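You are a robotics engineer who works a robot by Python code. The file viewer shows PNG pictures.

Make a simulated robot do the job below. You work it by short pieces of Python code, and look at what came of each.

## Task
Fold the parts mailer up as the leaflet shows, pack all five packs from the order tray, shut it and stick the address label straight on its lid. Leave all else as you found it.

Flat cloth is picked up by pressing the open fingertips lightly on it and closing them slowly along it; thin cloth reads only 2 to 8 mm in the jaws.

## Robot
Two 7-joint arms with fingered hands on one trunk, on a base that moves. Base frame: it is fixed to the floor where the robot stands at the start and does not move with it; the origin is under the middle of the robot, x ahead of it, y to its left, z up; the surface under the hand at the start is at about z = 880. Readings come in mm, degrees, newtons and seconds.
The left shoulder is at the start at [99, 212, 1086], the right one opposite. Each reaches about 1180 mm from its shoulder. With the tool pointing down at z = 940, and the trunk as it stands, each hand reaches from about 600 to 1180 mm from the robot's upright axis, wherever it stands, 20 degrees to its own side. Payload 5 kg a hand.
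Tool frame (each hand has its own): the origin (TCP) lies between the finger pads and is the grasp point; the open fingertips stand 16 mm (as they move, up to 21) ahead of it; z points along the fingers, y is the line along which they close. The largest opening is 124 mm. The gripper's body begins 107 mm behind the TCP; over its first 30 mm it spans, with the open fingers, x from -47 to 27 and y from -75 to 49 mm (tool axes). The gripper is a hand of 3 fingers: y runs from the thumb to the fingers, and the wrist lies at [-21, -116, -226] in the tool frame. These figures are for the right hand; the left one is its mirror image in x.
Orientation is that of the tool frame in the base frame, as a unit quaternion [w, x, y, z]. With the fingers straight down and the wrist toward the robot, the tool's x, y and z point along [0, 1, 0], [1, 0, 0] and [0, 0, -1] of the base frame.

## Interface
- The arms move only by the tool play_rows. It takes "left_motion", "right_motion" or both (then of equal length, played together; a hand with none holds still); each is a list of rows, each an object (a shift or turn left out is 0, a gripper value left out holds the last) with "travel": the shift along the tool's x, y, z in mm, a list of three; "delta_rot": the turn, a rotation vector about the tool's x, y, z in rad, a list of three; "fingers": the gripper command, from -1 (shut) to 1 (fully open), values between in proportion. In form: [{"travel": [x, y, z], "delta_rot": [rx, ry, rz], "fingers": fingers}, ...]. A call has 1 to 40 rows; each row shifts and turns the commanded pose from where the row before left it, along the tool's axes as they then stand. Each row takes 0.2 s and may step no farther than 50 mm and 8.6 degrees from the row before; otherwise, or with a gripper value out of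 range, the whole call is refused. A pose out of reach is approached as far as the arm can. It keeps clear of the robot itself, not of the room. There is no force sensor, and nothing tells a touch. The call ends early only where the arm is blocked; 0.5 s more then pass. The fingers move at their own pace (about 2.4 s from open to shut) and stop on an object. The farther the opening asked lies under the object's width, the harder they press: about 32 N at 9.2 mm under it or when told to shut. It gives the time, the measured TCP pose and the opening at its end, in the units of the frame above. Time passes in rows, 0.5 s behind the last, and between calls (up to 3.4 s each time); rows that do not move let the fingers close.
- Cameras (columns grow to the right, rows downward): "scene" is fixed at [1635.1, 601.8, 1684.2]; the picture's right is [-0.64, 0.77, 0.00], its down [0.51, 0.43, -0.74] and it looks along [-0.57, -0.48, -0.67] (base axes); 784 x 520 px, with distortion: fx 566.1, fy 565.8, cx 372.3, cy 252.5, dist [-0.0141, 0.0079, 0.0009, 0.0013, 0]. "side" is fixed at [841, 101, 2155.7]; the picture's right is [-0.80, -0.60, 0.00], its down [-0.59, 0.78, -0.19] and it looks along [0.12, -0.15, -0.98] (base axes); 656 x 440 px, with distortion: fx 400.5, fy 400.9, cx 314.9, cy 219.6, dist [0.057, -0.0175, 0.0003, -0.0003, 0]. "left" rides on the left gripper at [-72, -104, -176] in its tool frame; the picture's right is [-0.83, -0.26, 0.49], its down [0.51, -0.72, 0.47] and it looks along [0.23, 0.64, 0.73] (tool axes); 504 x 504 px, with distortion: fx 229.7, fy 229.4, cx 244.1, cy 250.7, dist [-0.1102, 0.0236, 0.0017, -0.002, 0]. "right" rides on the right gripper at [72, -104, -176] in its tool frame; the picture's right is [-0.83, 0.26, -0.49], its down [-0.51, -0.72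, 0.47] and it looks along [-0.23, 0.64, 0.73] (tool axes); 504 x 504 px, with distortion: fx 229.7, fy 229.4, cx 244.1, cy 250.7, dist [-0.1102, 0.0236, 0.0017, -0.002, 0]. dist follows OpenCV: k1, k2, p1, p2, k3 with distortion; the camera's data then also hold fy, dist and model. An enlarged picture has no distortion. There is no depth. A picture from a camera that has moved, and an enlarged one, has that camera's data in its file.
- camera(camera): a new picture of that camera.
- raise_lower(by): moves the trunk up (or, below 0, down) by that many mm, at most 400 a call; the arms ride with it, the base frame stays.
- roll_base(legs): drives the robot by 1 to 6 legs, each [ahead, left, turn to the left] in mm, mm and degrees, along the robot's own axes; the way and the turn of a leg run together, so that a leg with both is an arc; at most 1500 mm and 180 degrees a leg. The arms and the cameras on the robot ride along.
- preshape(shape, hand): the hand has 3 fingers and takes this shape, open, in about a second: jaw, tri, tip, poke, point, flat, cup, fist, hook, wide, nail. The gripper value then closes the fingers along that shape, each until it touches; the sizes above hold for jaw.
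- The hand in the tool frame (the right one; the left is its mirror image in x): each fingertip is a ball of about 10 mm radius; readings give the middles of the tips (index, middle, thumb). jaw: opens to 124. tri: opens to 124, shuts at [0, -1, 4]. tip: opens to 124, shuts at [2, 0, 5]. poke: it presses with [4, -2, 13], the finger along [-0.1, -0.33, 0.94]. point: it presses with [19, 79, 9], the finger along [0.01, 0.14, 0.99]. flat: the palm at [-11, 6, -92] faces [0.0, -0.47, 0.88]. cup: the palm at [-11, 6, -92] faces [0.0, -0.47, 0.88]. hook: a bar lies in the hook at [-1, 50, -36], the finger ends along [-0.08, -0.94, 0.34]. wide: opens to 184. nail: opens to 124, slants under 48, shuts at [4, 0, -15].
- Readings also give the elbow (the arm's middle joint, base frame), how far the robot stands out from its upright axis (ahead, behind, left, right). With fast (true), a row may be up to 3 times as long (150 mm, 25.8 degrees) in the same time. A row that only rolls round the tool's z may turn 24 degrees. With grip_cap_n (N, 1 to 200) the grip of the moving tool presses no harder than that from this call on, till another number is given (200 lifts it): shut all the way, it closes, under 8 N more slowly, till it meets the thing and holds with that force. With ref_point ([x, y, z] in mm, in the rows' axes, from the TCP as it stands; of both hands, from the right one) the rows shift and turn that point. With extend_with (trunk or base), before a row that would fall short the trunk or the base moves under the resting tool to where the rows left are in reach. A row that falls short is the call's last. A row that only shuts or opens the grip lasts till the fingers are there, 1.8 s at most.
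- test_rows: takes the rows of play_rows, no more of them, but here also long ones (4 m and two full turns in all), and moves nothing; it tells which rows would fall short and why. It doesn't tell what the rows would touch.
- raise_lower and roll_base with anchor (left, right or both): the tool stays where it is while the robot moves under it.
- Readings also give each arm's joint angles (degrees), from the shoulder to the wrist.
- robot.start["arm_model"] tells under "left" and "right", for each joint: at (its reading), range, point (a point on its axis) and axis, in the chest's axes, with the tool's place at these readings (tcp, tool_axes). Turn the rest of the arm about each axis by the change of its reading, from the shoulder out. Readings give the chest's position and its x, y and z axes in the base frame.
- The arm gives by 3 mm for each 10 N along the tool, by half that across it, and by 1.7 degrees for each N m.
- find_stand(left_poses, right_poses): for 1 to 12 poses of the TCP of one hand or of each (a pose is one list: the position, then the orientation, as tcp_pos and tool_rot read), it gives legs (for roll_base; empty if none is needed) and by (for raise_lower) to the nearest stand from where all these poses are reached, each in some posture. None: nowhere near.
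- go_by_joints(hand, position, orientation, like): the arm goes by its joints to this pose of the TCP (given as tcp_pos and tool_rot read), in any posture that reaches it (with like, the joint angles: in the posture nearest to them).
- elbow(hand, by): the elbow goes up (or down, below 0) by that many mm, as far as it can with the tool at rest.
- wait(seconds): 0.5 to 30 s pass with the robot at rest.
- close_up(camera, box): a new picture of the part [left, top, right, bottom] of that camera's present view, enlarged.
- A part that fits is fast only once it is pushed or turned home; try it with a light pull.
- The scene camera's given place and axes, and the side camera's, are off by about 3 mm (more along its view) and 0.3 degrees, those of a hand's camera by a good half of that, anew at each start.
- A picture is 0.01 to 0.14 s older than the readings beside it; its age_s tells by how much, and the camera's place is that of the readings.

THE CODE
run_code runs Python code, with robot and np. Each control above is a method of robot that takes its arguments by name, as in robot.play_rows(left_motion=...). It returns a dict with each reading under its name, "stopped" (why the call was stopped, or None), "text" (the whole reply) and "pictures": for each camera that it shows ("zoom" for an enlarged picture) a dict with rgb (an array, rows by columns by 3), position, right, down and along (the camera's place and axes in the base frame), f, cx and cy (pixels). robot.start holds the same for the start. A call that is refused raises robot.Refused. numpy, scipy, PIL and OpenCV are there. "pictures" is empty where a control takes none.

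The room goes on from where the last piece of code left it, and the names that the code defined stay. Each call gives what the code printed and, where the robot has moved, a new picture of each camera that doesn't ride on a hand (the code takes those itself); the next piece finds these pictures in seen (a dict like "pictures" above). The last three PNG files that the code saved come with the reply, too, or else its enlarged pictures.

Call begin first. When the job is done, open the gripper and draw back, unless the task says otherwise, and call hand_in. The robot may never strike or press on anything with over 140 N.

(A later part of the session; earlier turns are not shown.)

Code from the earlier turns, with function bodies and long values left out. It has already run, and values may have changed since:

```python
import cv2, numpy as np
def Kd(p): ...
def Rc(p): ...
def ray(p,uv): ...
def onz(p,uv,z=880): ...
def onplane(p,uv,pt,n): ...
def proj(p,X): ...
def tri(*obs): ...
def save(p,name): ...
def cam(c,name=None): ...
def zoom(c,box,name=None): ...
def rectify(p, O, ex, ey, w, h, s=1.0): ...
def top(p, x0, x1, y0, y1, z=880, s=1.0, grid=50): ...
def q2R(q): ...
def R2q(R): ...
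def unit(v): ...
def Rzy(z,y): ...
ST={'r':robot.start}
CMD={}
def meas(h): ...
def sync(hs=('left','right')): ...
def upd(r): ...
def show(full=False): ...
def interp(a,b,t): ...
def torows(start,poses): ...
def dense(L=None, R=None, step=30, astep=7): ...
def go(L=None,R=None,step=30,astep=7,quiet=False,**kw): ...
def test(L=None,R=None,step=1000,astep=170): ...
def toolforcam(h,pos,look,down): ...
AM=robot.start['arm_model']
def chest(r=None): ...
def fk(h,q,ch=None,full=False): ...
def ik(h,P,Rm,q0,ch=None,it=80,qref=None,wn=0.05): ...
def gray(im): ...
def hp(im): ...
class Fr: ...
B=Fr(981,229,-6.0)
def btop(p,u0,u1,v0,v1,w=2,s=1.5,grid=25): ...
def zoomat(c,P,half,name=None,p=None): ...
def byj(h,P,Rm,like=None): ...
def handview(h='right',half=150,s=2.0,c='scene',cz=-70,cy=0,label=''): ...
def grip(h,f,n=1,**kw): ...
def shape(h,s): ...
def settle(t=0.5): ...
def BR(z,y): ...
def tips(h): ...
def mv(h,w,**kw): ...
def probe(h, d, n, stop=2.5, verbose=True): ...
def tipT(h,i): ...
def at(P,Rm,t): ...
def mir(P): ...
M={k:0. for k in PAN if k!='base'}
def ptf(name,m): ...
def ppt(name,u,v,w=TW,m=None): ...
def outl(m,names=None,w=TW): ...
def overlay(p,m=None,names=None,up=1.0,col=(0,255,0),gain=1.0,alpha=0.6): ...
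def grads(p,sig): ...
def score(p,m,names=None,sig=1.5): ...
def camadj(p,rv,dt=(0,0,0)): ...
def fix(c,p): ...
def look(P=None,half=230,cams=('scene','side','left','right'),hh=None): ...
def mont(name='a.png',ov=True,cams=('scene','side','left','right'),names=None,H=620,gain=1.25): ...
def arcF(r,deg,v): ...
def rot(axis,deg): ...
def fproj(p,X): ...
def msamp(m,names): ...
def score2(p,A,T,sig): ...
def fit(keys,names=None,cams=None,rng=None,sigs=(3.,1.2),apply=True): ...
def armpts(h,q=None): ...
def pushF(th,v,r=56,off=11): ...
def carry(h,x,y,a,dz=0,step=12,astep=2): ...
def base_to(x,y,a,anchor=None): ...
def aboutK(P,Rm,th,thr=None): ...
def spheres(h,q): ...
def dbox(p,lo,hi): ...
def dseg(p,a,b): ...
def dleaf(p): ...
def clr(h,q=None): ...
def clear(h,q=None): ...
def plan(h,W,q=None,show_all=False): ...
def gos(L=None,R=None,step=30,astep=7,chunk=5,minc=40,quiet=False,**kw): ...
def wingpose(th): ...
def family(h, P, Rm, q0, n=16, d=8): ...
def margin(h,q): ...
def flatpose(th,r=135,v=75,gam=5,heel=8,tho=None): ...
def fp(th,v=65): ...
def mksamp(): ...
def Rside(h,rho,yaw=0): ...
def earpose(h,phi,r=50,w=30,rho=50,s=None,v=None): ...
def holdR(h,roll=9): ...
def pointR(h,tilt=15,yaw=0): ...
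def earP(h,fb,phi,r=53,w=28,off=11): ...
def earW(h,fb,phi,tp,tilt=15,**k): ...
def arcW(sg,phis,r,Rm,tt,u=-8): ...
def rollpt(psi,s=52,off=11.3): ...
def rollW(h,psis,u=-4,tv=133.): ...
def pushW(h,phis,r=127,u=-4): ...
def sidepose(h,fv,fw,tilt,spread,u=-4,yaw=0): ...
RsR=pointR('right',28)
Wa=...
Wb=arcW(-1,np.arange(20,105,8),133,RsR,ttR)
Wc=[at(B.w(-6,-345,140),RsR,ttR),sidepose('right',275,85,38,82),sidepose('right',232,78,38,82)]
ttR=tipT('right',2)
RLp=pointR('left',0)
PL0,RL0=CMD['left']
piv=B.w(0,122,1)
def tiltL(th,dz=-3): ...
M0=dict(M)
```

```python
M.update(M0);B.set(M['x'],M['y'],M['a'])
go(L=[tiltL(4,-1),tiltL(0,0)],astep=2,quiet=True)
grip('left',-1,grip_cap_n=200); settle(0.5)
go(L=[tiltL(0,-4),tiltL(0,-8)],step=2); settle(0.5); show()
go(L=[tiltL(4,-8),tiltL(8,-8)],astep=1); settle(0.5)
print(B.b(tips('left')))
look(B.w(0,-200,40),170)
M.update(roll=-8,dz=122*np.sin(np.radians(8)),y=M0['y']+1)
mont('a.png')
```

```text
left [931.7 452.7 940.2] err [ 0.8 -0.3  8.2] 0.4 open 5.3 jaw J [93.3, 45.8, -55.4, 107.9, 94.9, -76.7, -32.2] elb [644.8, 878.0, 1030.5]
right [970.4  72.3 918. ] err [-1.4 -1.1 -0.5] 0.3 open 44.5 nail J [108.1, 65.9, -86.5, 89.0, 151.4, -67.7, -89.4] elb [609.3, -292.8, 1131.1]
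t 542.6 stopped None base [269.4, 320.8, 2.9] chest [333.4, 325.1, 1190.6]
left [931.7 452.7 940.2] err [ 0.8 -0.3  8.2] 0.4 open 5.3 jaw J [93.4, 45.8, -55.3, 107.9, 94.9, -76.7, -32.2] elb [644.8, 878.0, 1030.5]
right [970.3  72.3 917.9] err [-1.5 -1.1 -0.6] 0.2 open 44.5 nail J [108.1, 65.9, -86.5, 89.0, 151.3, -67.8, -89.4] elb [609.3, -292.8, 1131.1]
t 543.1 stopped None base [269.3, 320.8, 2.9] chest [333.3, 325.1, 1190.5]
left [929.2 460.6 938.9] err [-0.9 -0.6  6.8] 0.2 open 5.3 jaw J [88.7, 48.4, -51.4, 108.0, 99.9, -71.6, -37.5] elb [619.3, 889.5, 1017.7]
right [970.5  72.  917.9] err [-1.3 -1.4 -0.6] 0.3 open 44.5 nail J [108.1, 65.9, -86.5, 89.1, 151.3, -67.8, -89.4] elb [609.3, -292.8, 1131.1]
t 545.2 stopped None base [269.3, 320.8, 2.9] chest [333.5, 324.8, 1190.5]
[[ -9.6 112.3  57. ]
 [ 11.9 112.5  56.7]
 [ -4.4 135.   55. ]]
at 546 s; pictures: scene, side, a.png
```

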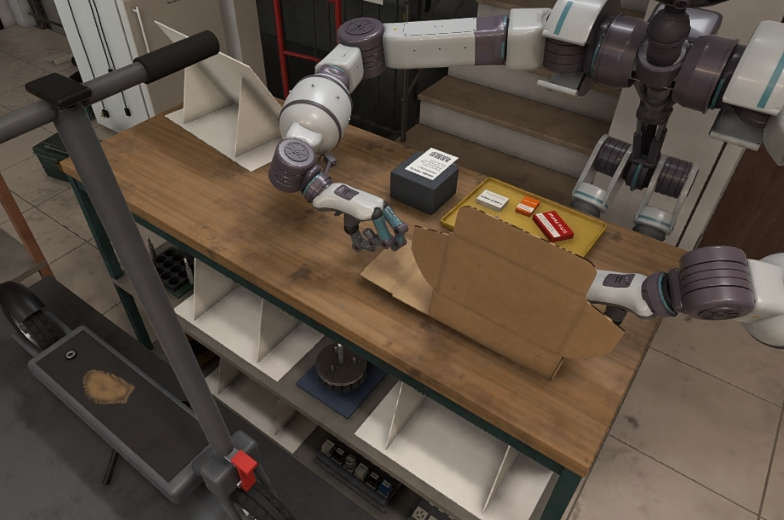

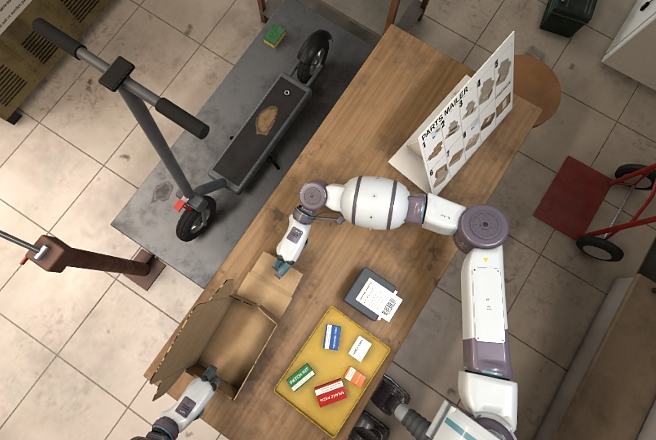

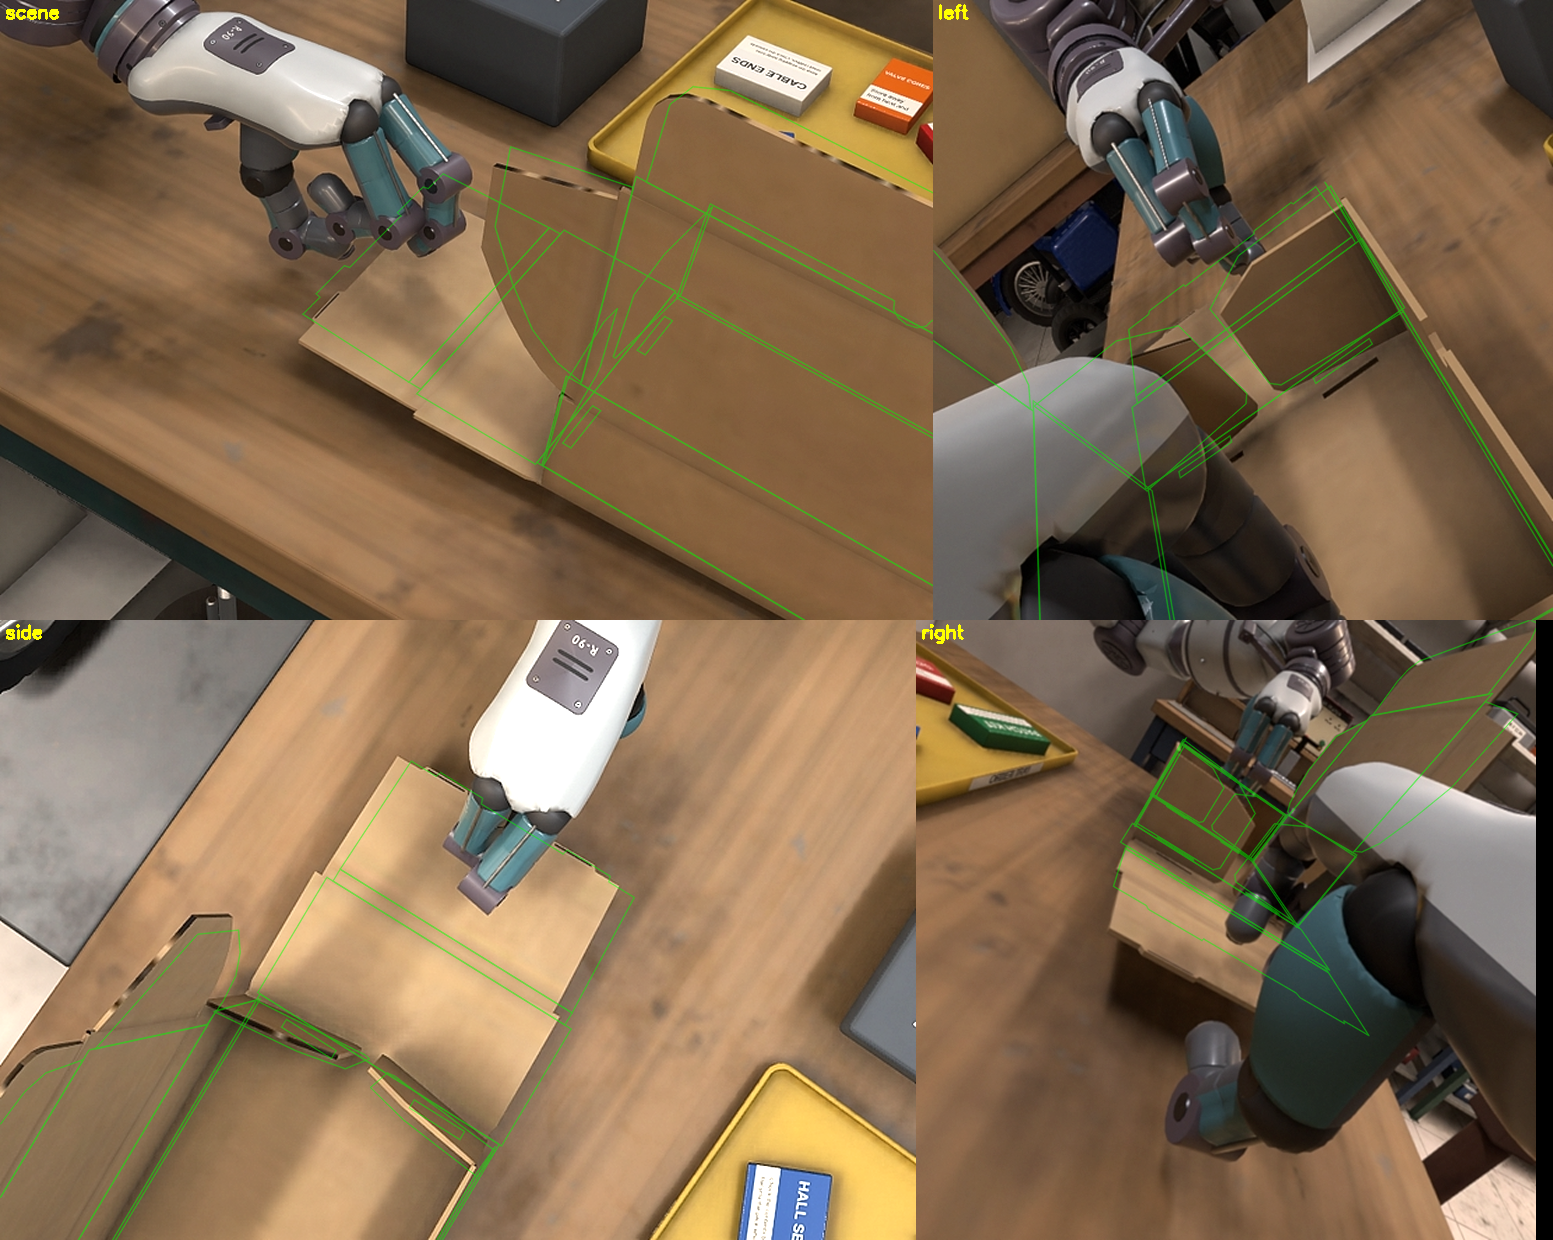

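```python
go(L=[tiltL(9.3,-8)],astep=1,quiet=True); settle(0.5)
look(B.w(0,-120,40),260)
M.update(roll=-7.5,dz=122*np.sin(np.radians(7.5)),a=M0['a']+0.8,x=M0['x']+2)
fit(['x','y','a','roll','dz'],names=['base','F','K','SR','PR','IR','SL','lid','flap'],sigs=(3,2,1.2))
e=ppt('IR',-6,-270.5,1.0); print('edge underside',B.b(e), 'thumb',B.b(tips('right')))
mont('a.png')
```

```text
fit {'x': 950.8, 'y': 339.2, 'a': 7.8, 'roll': -7.3, 'dz': 16.2} 2046
edge underside [  -6.  -268.1   51.9] thumb [[ -17.7 -246.1   66.9]
 [  -2.8 -298.    87.1]
 [ -19.  -305.    37.6]]
at 547 s; pictures: scene, side, a.png
```

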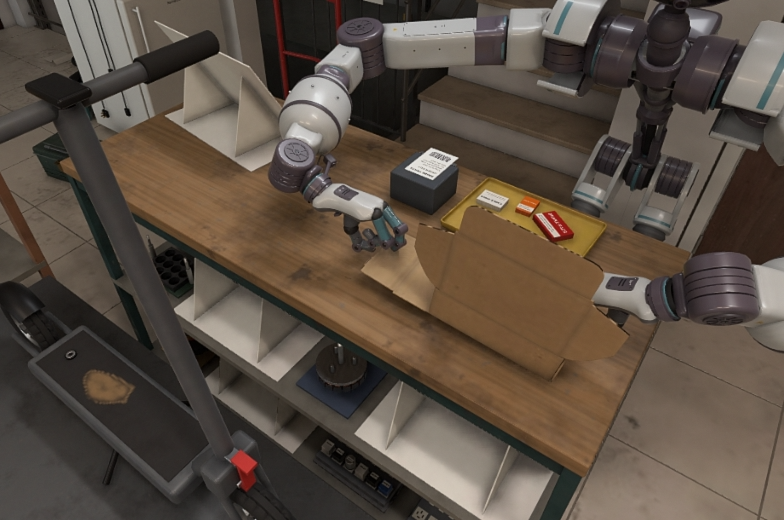

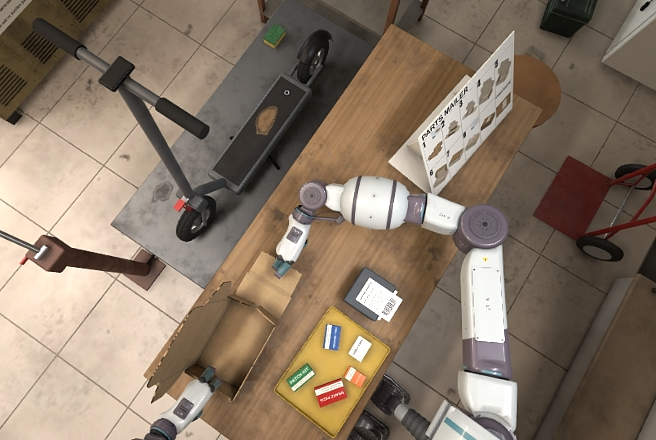

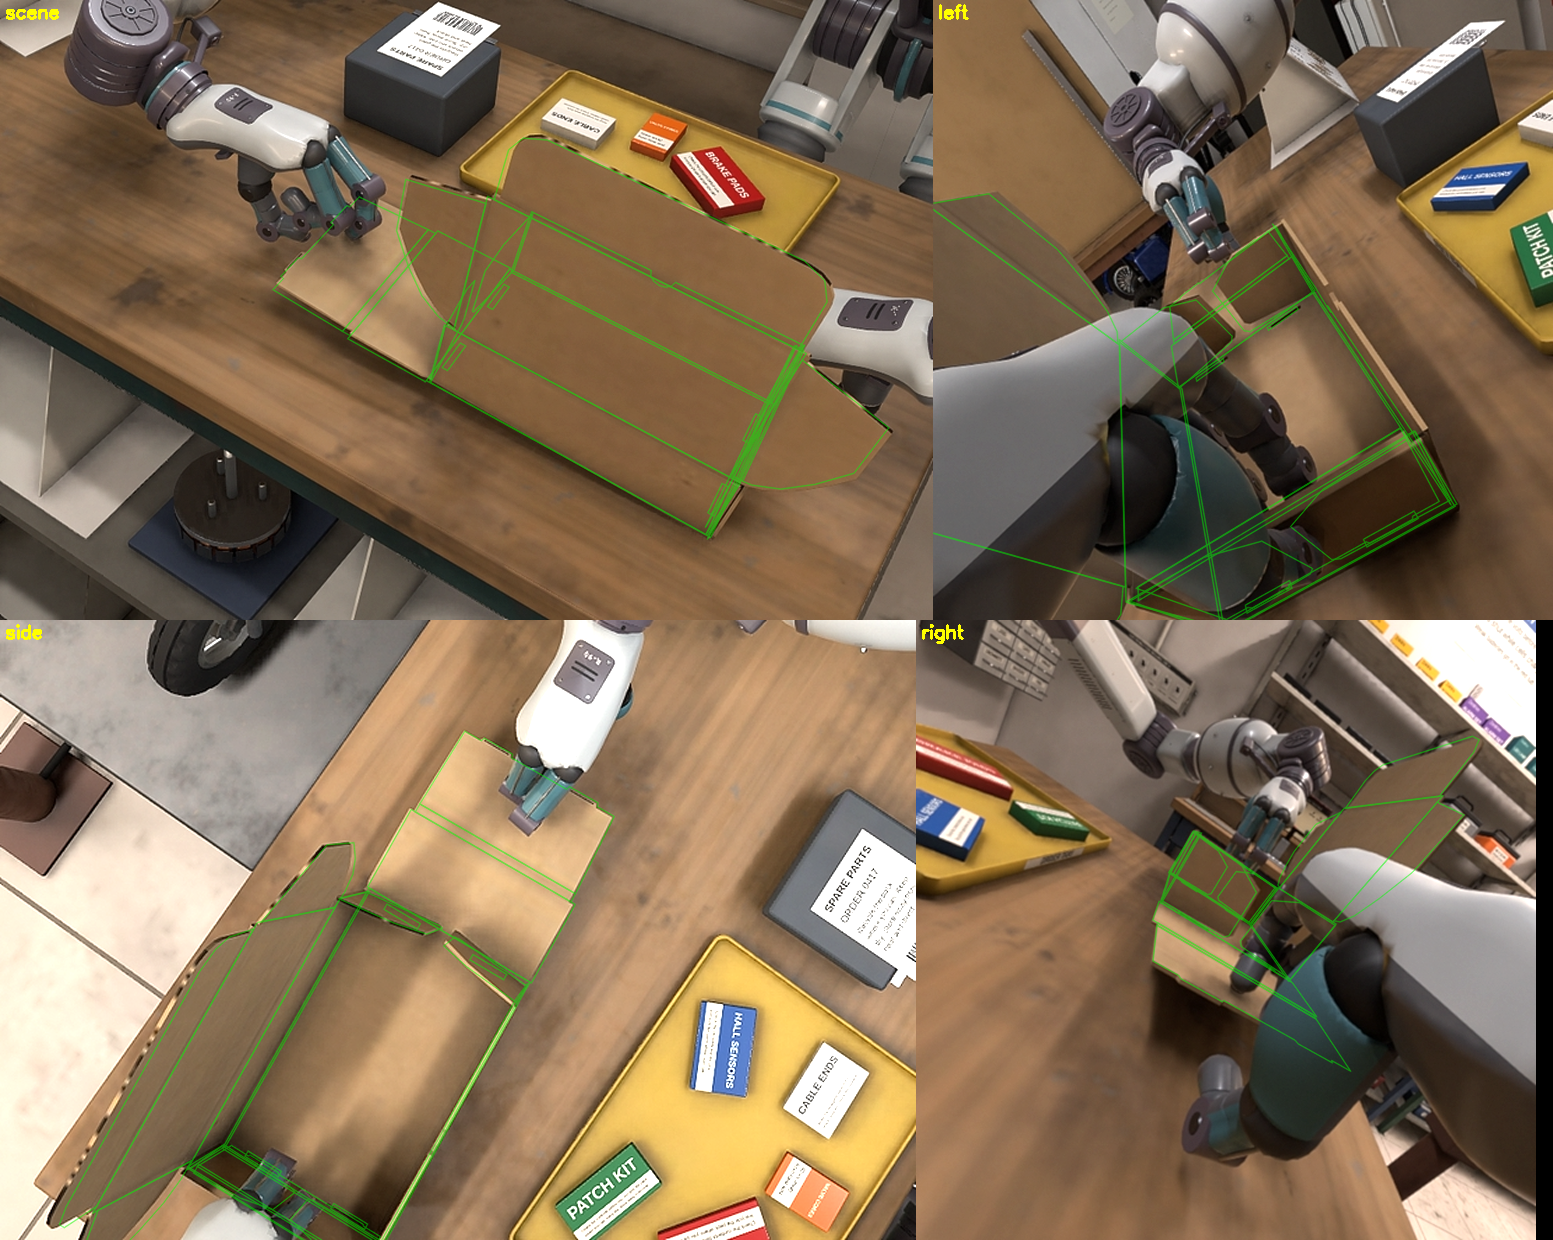

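```python
RsR=pointR('right',28)
go(R=[at(B.w(-6,-295,36),RsR,ttR),at(B.w(-6,-250,36),RsR,ttR)],step=10)
go(L=[tiltL(6,-6),tiltL(4.5,-3),tiltL(4,0)],astep=1,quiet=True)
grip('left',-0.4); settle(0.5)
PLc,RLc=CMD['left']
go(L=[(PLc+[0,0,55],RLc)],step=15)
look(B.w(0,-60,40),280)
M.update(roll=-3.5,dz=122*np.sin(np.radians(3.5)),SR=6,PR=2,IR=2)
fit(['x','y','a','roll','dz'],names=['base','F','K','SL','lid','flap'],sigs=(3,2,1.2))
fit(['SR','IR'],names=['SR','PR','IR'],rng={'SR':(0,15)})
print(B.b(tips('right')))
mont('a.png')
```

```text
left [928.6 461.5 937.2] err [-1.3 -1.1  5.2] 0.4 open 6.3 jaw J [88.8, 49.1, -51.3, 108.0, 101.5, -70.5, -38.6] elb [614.8, 895.3, 1014.5]
right [975.1 127.9 916.4] err [-1.8 -0.6 -0.1] 0.2 open 44.5 nail J [108.1, 62.0, -85.6, 90.7, 149.7, -64.9, -86.6] elb [634.3, -276.8, 1120.2]
t 549.6 stopped None base [269.4, 320.7, 2.9] chest [335.9, 323.9, 1186.9]
left [929.9 456.5 995.4] err [-0.5 -0.6  0.2] 0.3 open 39.7 jaw J [96.3, 46.8, -52.3, 108.0, 100.5, -77.5, -31.9] elb [647.7, 883.4, 1049.4]
right [975.4 127.  915.3] err [-1.5 -1.5 -1.2] 0.3 open 44.7 nail J [108.0, 61.9, -85.6, 90.7, 149.7, -64.9, -86.6] elb [631.4, -274.7, 1119.5]
t 554.9 stopped None base [269.3, 320.7, 2.9] chest [336.0, 324.3, 1187.4]
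fit {'x': 940.9, 'y': 340.6, 'a': 5.2, 'roll': -3.7, 'dz': 7.0} 1678
fit {'SR': 19.7, 'IR': -3.2} 459
[[  10.4 -194.8   64.1]
 [  29.2 -245.6   84. ]
 [  13.6 -253.3   33.6]]
at 555 s; pictures: scene, side, a.png
```

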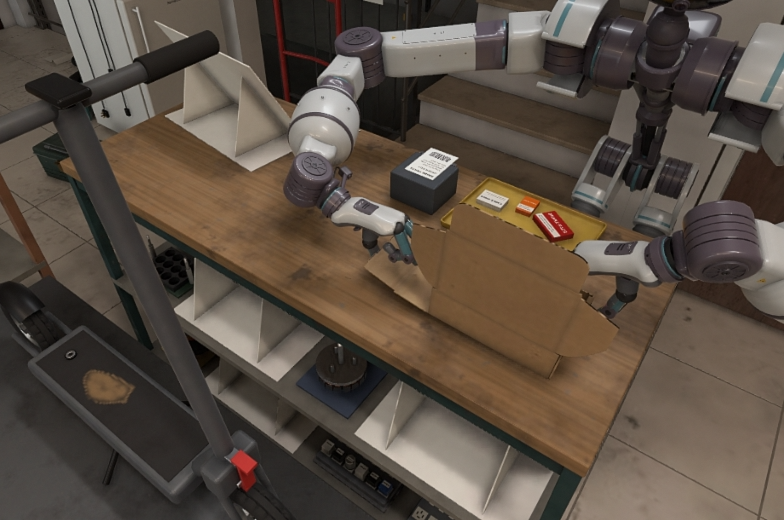

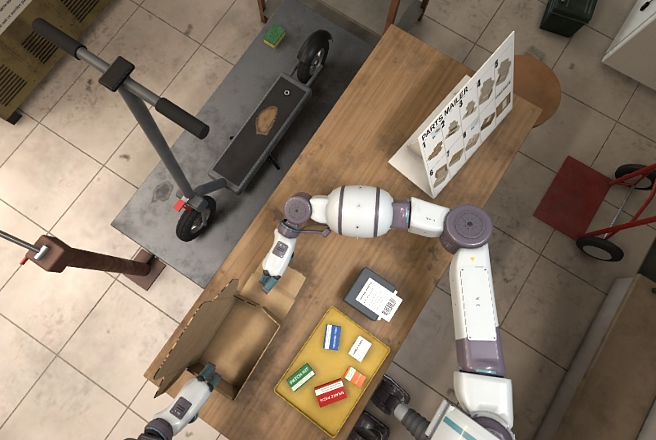

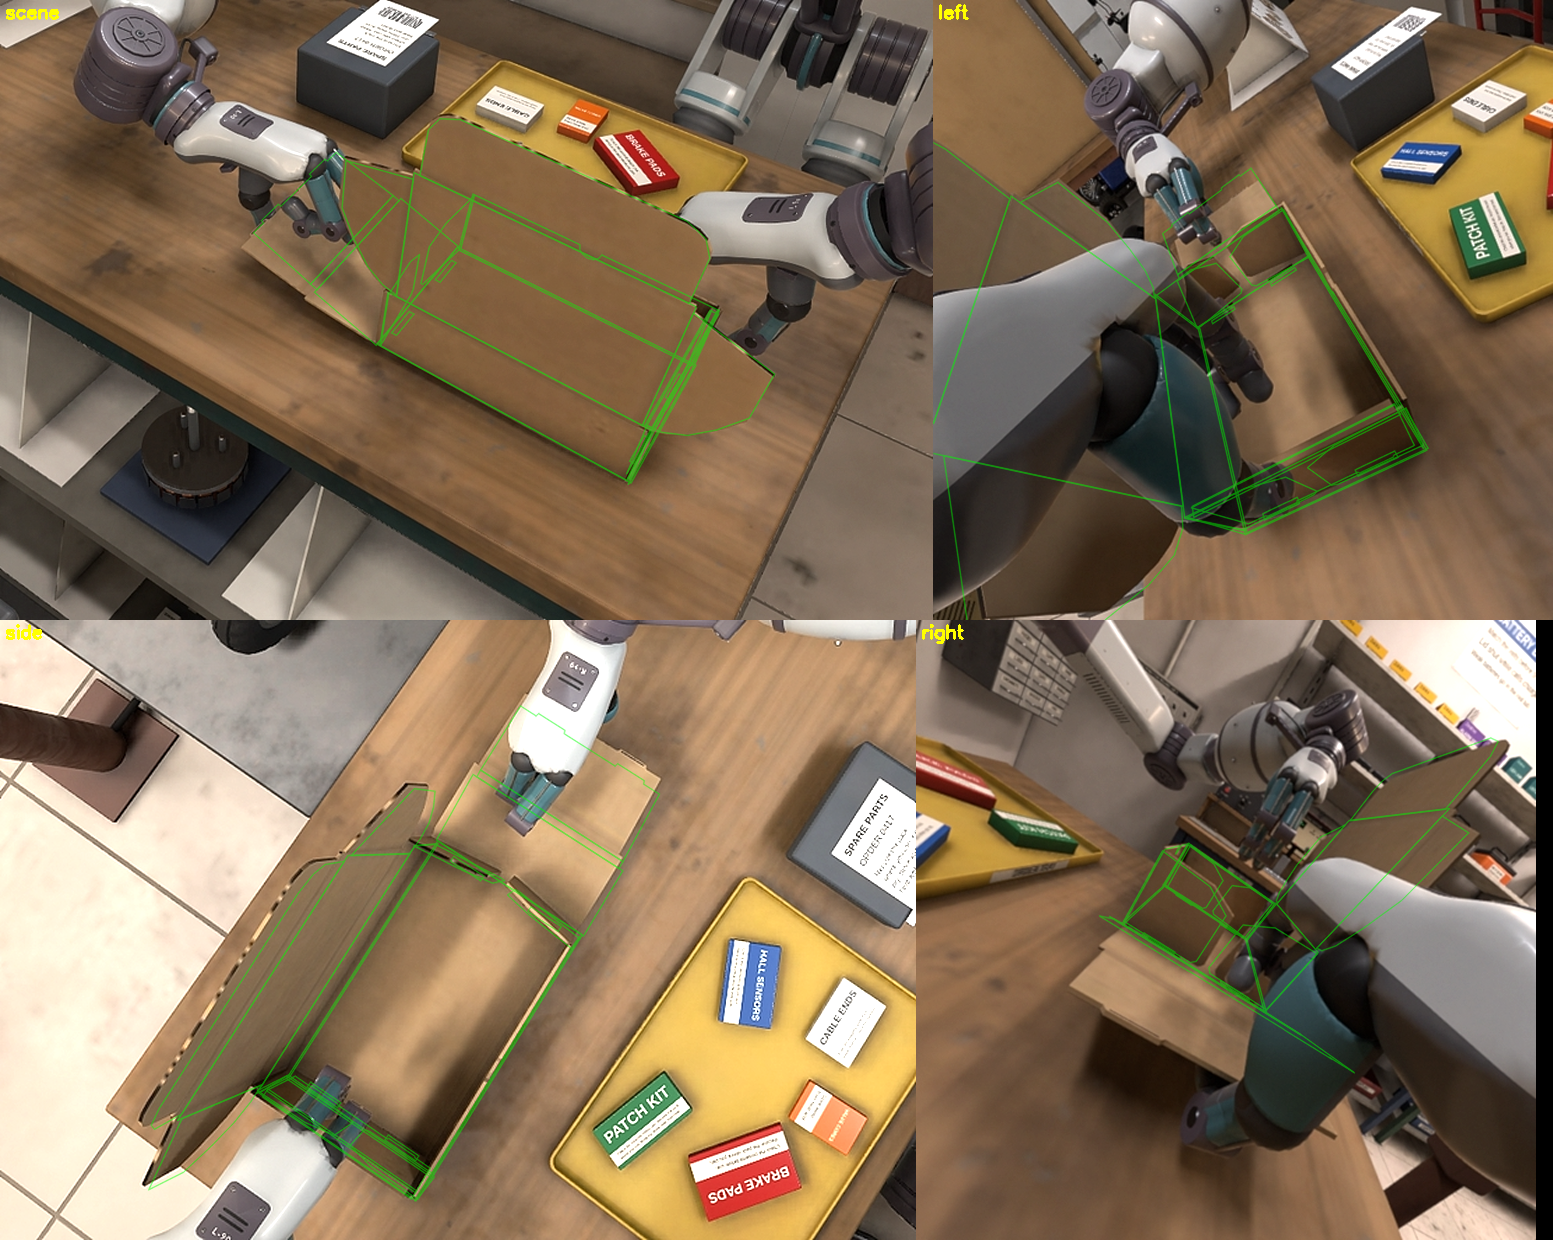

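```python
M.update(x=942,y=338,a=5.5,roll=0,dz=0,SR=15,PR=3,IR=3);B.set(942,338,5.5)
RHl=holdR('left',7)
go(L=[(B.w(-8,110,125),RHl,-0.15),(B.w(-8,42,120),RHl)],step=25,quiet=True)
go(L=[(B.w(-6,42,45),RHl),(B.w(-6,42,25),RHl)],step=15,quiet=True)
go(L=[(B.w(-6,42,10),RHl)],step=4); settle(0.5)
print(B.b(tips('left')),B.b(tips('right')))
look(B.w(0,-60,40),280)
fit(['x','y','a'],names=['base','F','K','SL','PL','IL'],sigs=(3,2,1.2))
fit(['K','lid','wL','wR','flap'],names=['K','lid','flap','wL','wR'],sigs=(2,1.))
fit(['SR','IR'],names=['SR','PR','IR'],sigs=(2,1.))
print(B.b(tips('left')),B.b(tips('right')))
mont('a.png')
```

```text
left [932.2 377.3 899.8] err [ 0.2 -1.9  9.8] 1.1 open 53.6 jaw J [92.2, 41.0, -59.8, 111.5, 83.4, -69.4, -27.9] elb [666.9, 844.7, 1009.2]
right [974.9 128.6 915.8] err [-2.   0.1 -0.7] 0.3 open 43.4 nail J [107.9, 61.9, -85.6, 90.6, 149.7, -64.9, -86.8] elb [635.1, -277.1, 1119.6]
t 559.9 stopped None base [269.3, 320.7, 2.9] chest [334.0, 323.8, 1188.8]
[[-13.4   4.8  14.3]
 [  9.5   4.5  17.1]
 [ -5.3  76.5  14.9]] [[   8.1 -190.4   64.5]
 [  26.7 -241.2   84.5]
 [  11.4 -249.1   33. ]]
fit {'x': 942.2, 'y': 339.5, 'a': 4.9} 1657
fit {'K': 87.1, 'lid': -2.5, 'wL': 2.5, 'wR': 5.8, 'flap': 4.0} 1063
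fit {'SR': 24.3, 'IR': -14.0} 458
[[-13.8   3.2  14.3]
 [  9.2   3.1  17.1]
 [ -6.4  75.   14.9]] [[   9.8 -191.8   64.5]
 [  29.  -242.4   84.5]
 [  13.7 -250.4   33. ]]
at 560 s; pictures: scene, side, a.png
```

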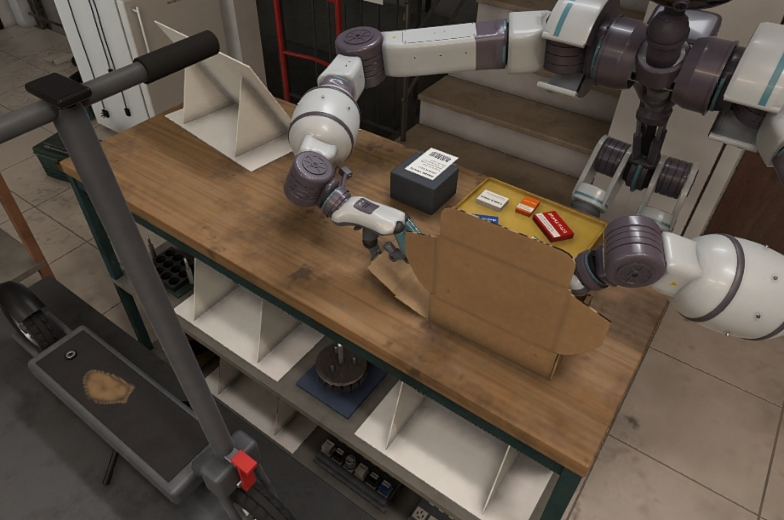

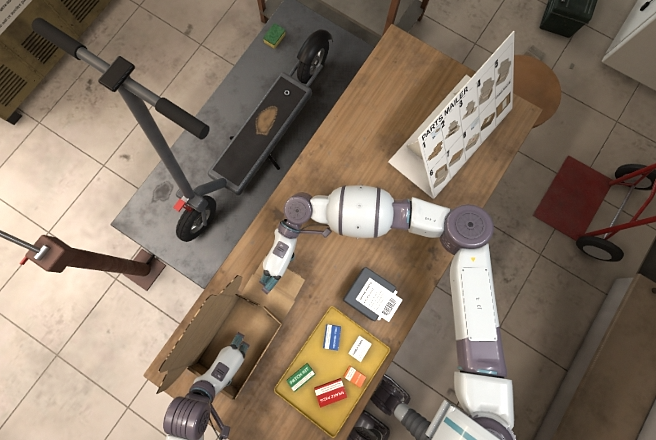

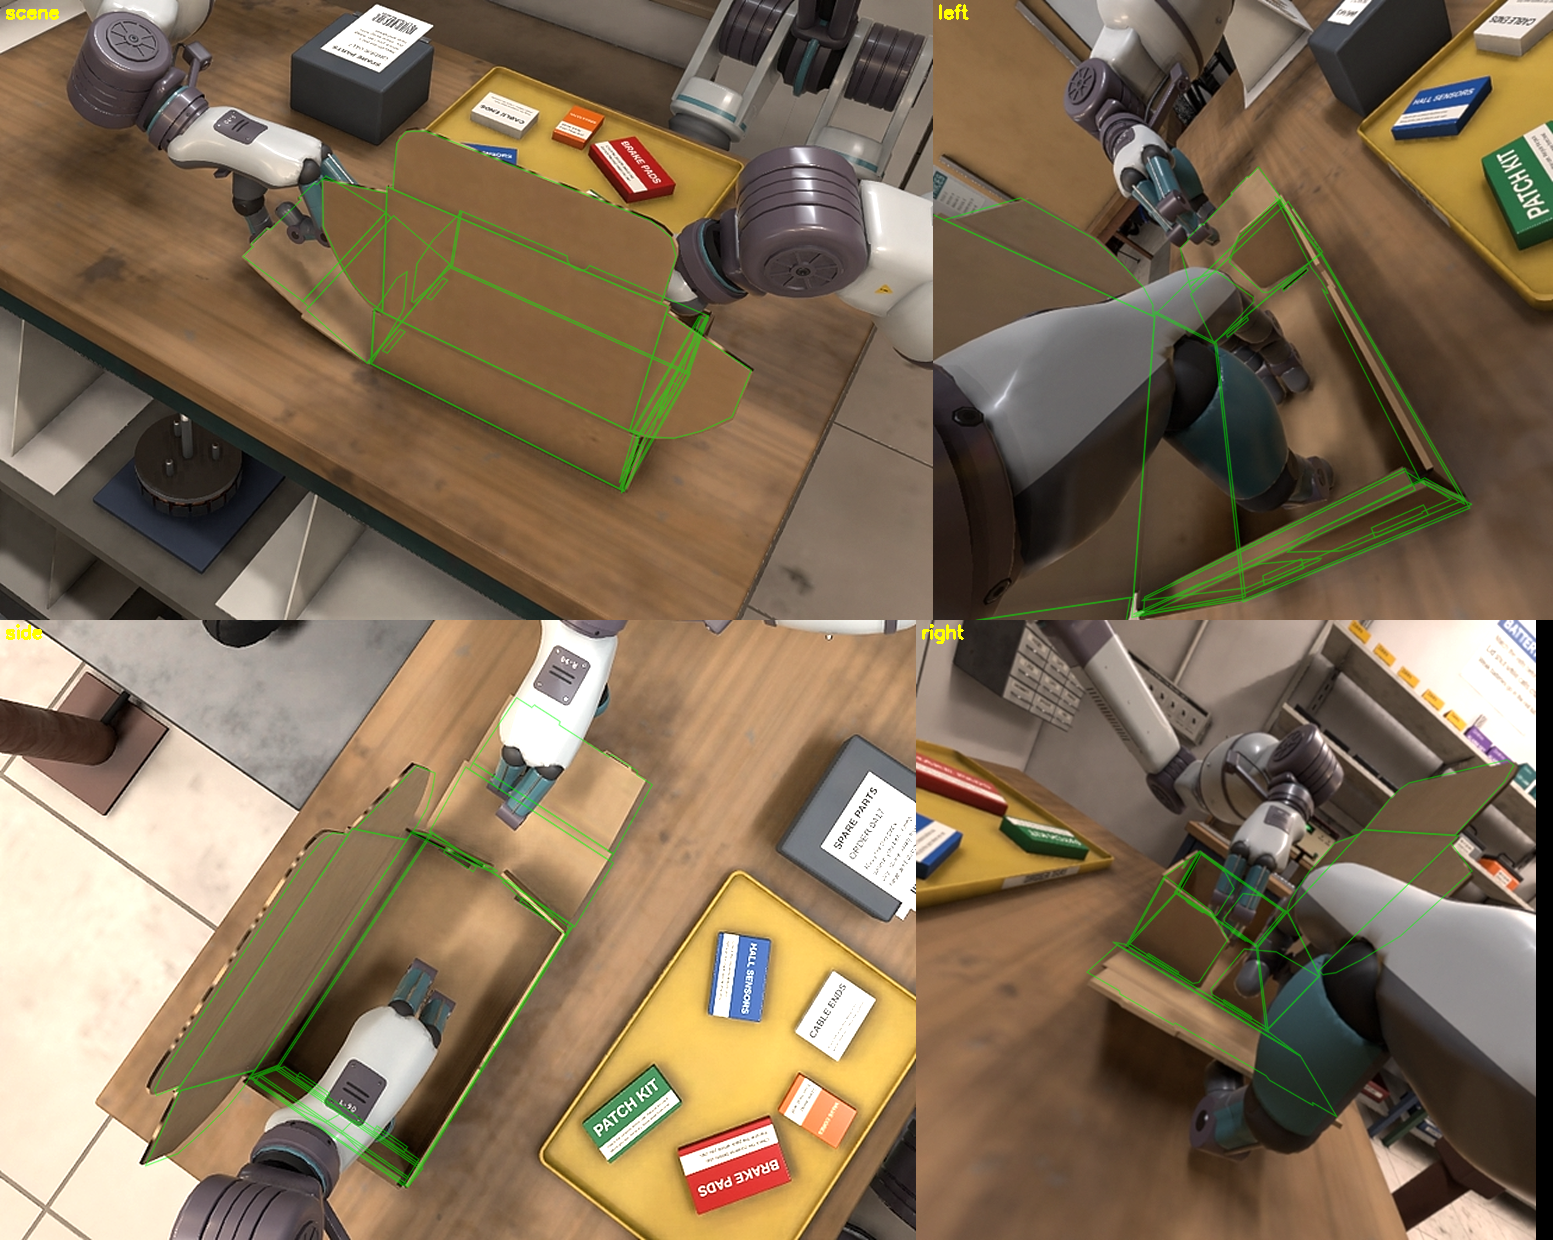

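```python
RsR=pointR('right',28)
W=[arcW(-1,[p],133,RsR,ttR,u=float(np.interp(p,[14,38],[12,-5])))[0] for p in np.arange(18,71,4)]
gos(R=W,step=12,chunk=10)
print(B.b(tips('right')))
look(B.w(0,-110,70),190)
M.update(SR=69,PR=7,IR=7)
fit(['x','y','a'],names=['base','F','K','SL','PL','IL'],sigs=(1.5,1.0),apply=False)
fit(['SR','PR','IR'],names=['SR','PR','IR'],sigs=(1.5,1.))
mont('a.png')
```

```text
left [932.6 378.5 899.8] err [ 0.6 -0.7  9.8] 0.8 open 51.8 jaw J [92.6, 40.9, -59.9, 111.5, 83.3, -69.9, -27.7] elb [669.5, 845.5, 1008.3]
right [ 950.8  209.8 1009.5] err [-0.5 -1.7  1.6] 0.3 open 44.1 nail J [114.1, 61.3, -83.3, 101.8, 145.4, -55.9, -70.6] elb [644.8, -273.6, 1146.1]
t 564.3 stopped None base [269.3, 320.7, 2.9] chest [333.2, 324.3, 1186.4]
right {'disp': (116, 'fore')}
[[  -6.3 -108.8  158.3]
 [  10.1 -160.3  178.3]
 [  -5.9 -167.3  128.8]]
fit {'x': 942.5, 'y': 340.6, 'a': 4.8} 1150
fit {'SR': 68.7, 'PR': 7.6, 'IR': 9.0} 363
at 564 s; pictures: scene, side, a.png
```

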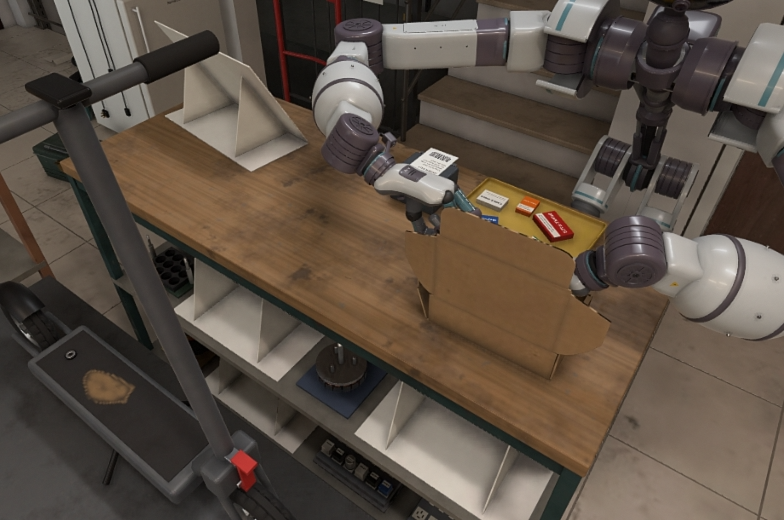

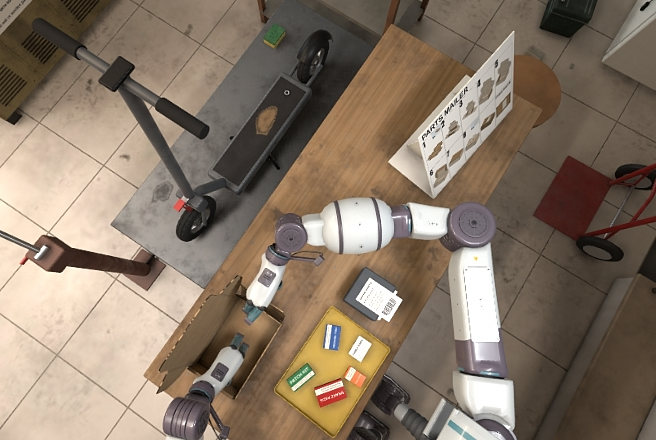

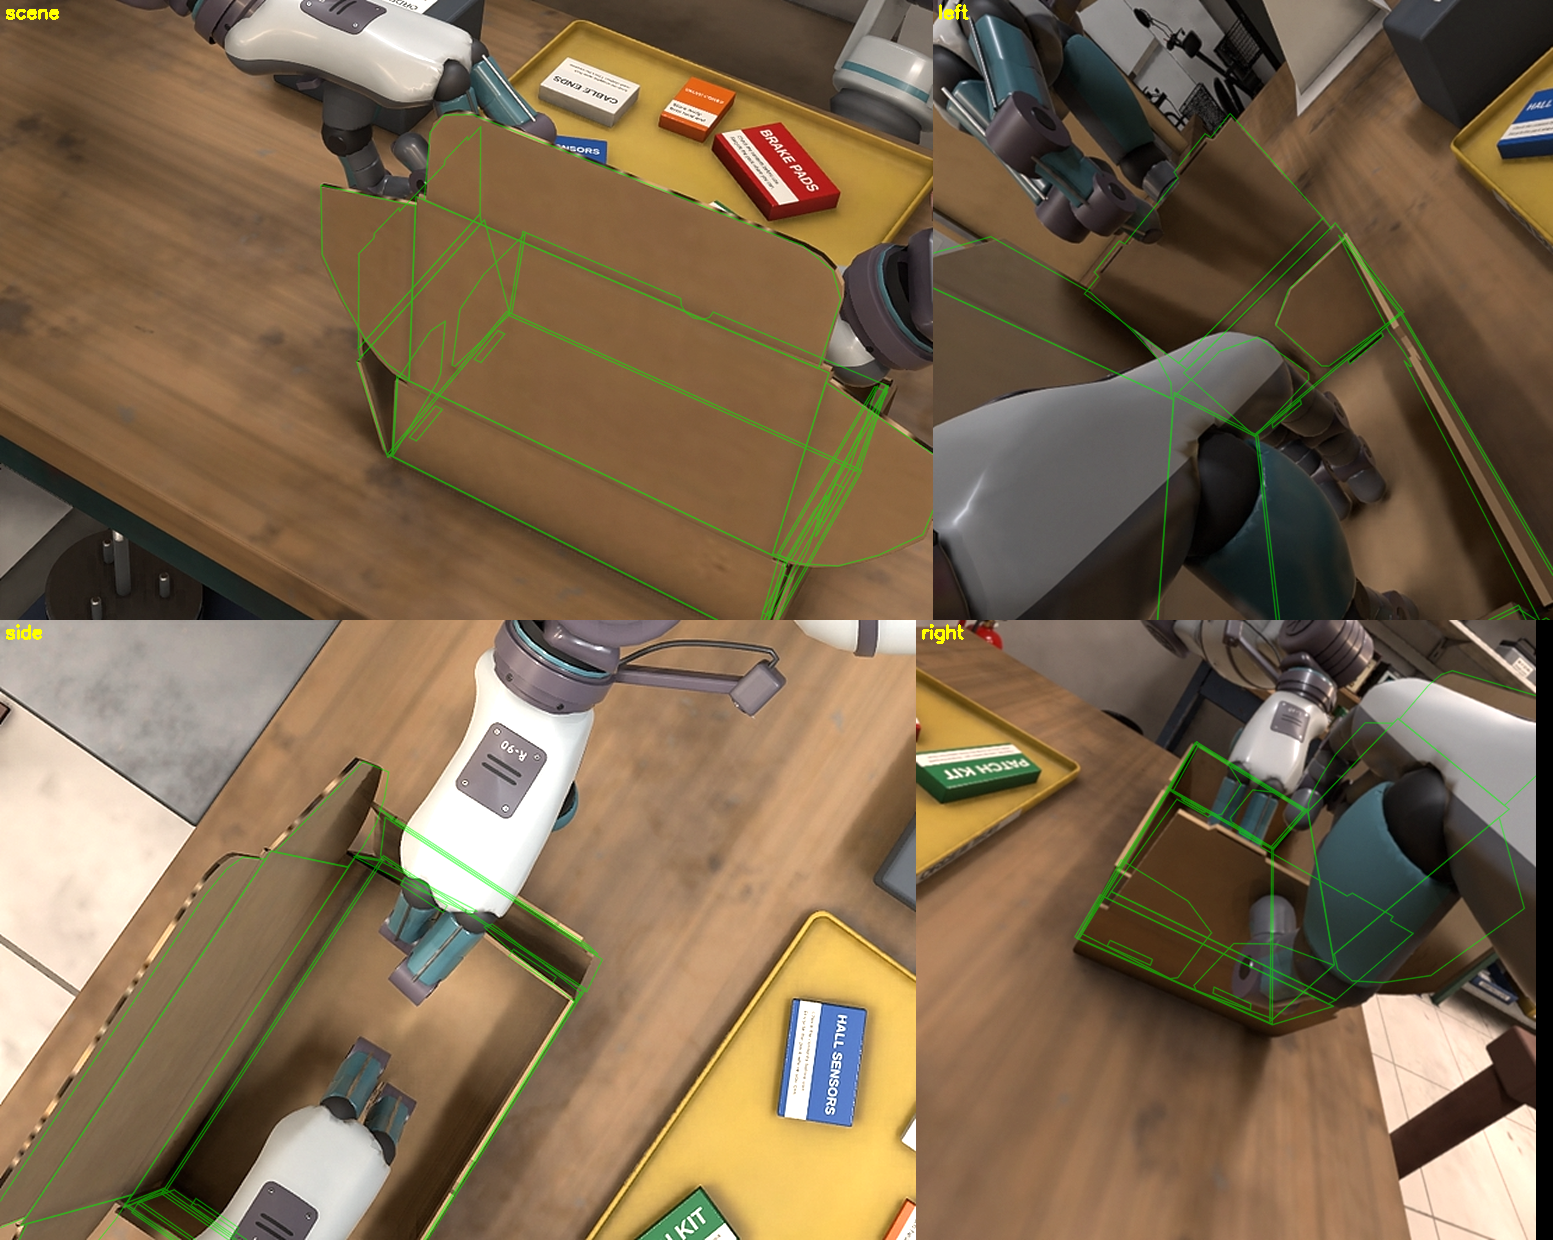

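```python
gos(R=arcW(-1,np.arange(74,103,4),132,RsR,ttR,u=-5),step=12,chunk=10,quiet=True)
print(B.b(tips('right')))
gos(R=arcW(-1,np.arange(96,41,-6),133,RsR,ttR,u=-5),step=20,chunk=10,quiet=True)
gos(R=[at(B.w(-6,-v,w),RsR,ttR) for v,w in [(238,98),(246,140),(330,145)]],step=20)
shape('right','jaw'); grip('right',0.0); settle(0.5)
look(B.w(0,-130,70),220)
M.update(SR=52,PR=2,IR=2)
fit(['x','y','a'],names=['base','F','K','SL','PL','IL'],sigs=(1.5,1.0))
fit(['SR','PR','IR'],names=['SR','PR','IR'],sigs=(2,1.))
print(B.b(tips('right')))
mont('a.png')
```

```text
[[ -6.9 -34.7 160.4]
 [  9.5 -86.2 180.5]
 [ -6.5 -93.3 131.1]]
left [932.3 377.9 899.5] err [ 0.3 -1.3  9.5] 0.6 open 52.2 jaw J [92.1, 40.9, -60.3, 111.4, 82.8, -69.5, -27.6] elb [666.8, 844.1, 1010.9]
right [ 962.8   45.8 1023.7] err [-1.5 -2.2 -1.8] 0.4 open 44.2 nail J [111.8, 69.4, -79.4, 91.1, 150.1, -73.0, -79.9] elb [585.1, -310.1, 1156.0]
t 572.4 stopped None base [269.3, 320.8, 2.9] chest [332.5, 324.2, 1192.3]
right {'leaf': (88, 'fore')}
fit {'x': 941.6, 'y': 342.7, 'a': 4.8} 1274
fit {'SR': 48.2, 'PR': 3.0, 'IR': 3.7} 456
[[ -12.4 -259.1  159.2]
 [  13.  -257.8  160.3]
 [  -3.  -332.1  123.4]]
at 576 s; pictures: scene, side, a.png
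```

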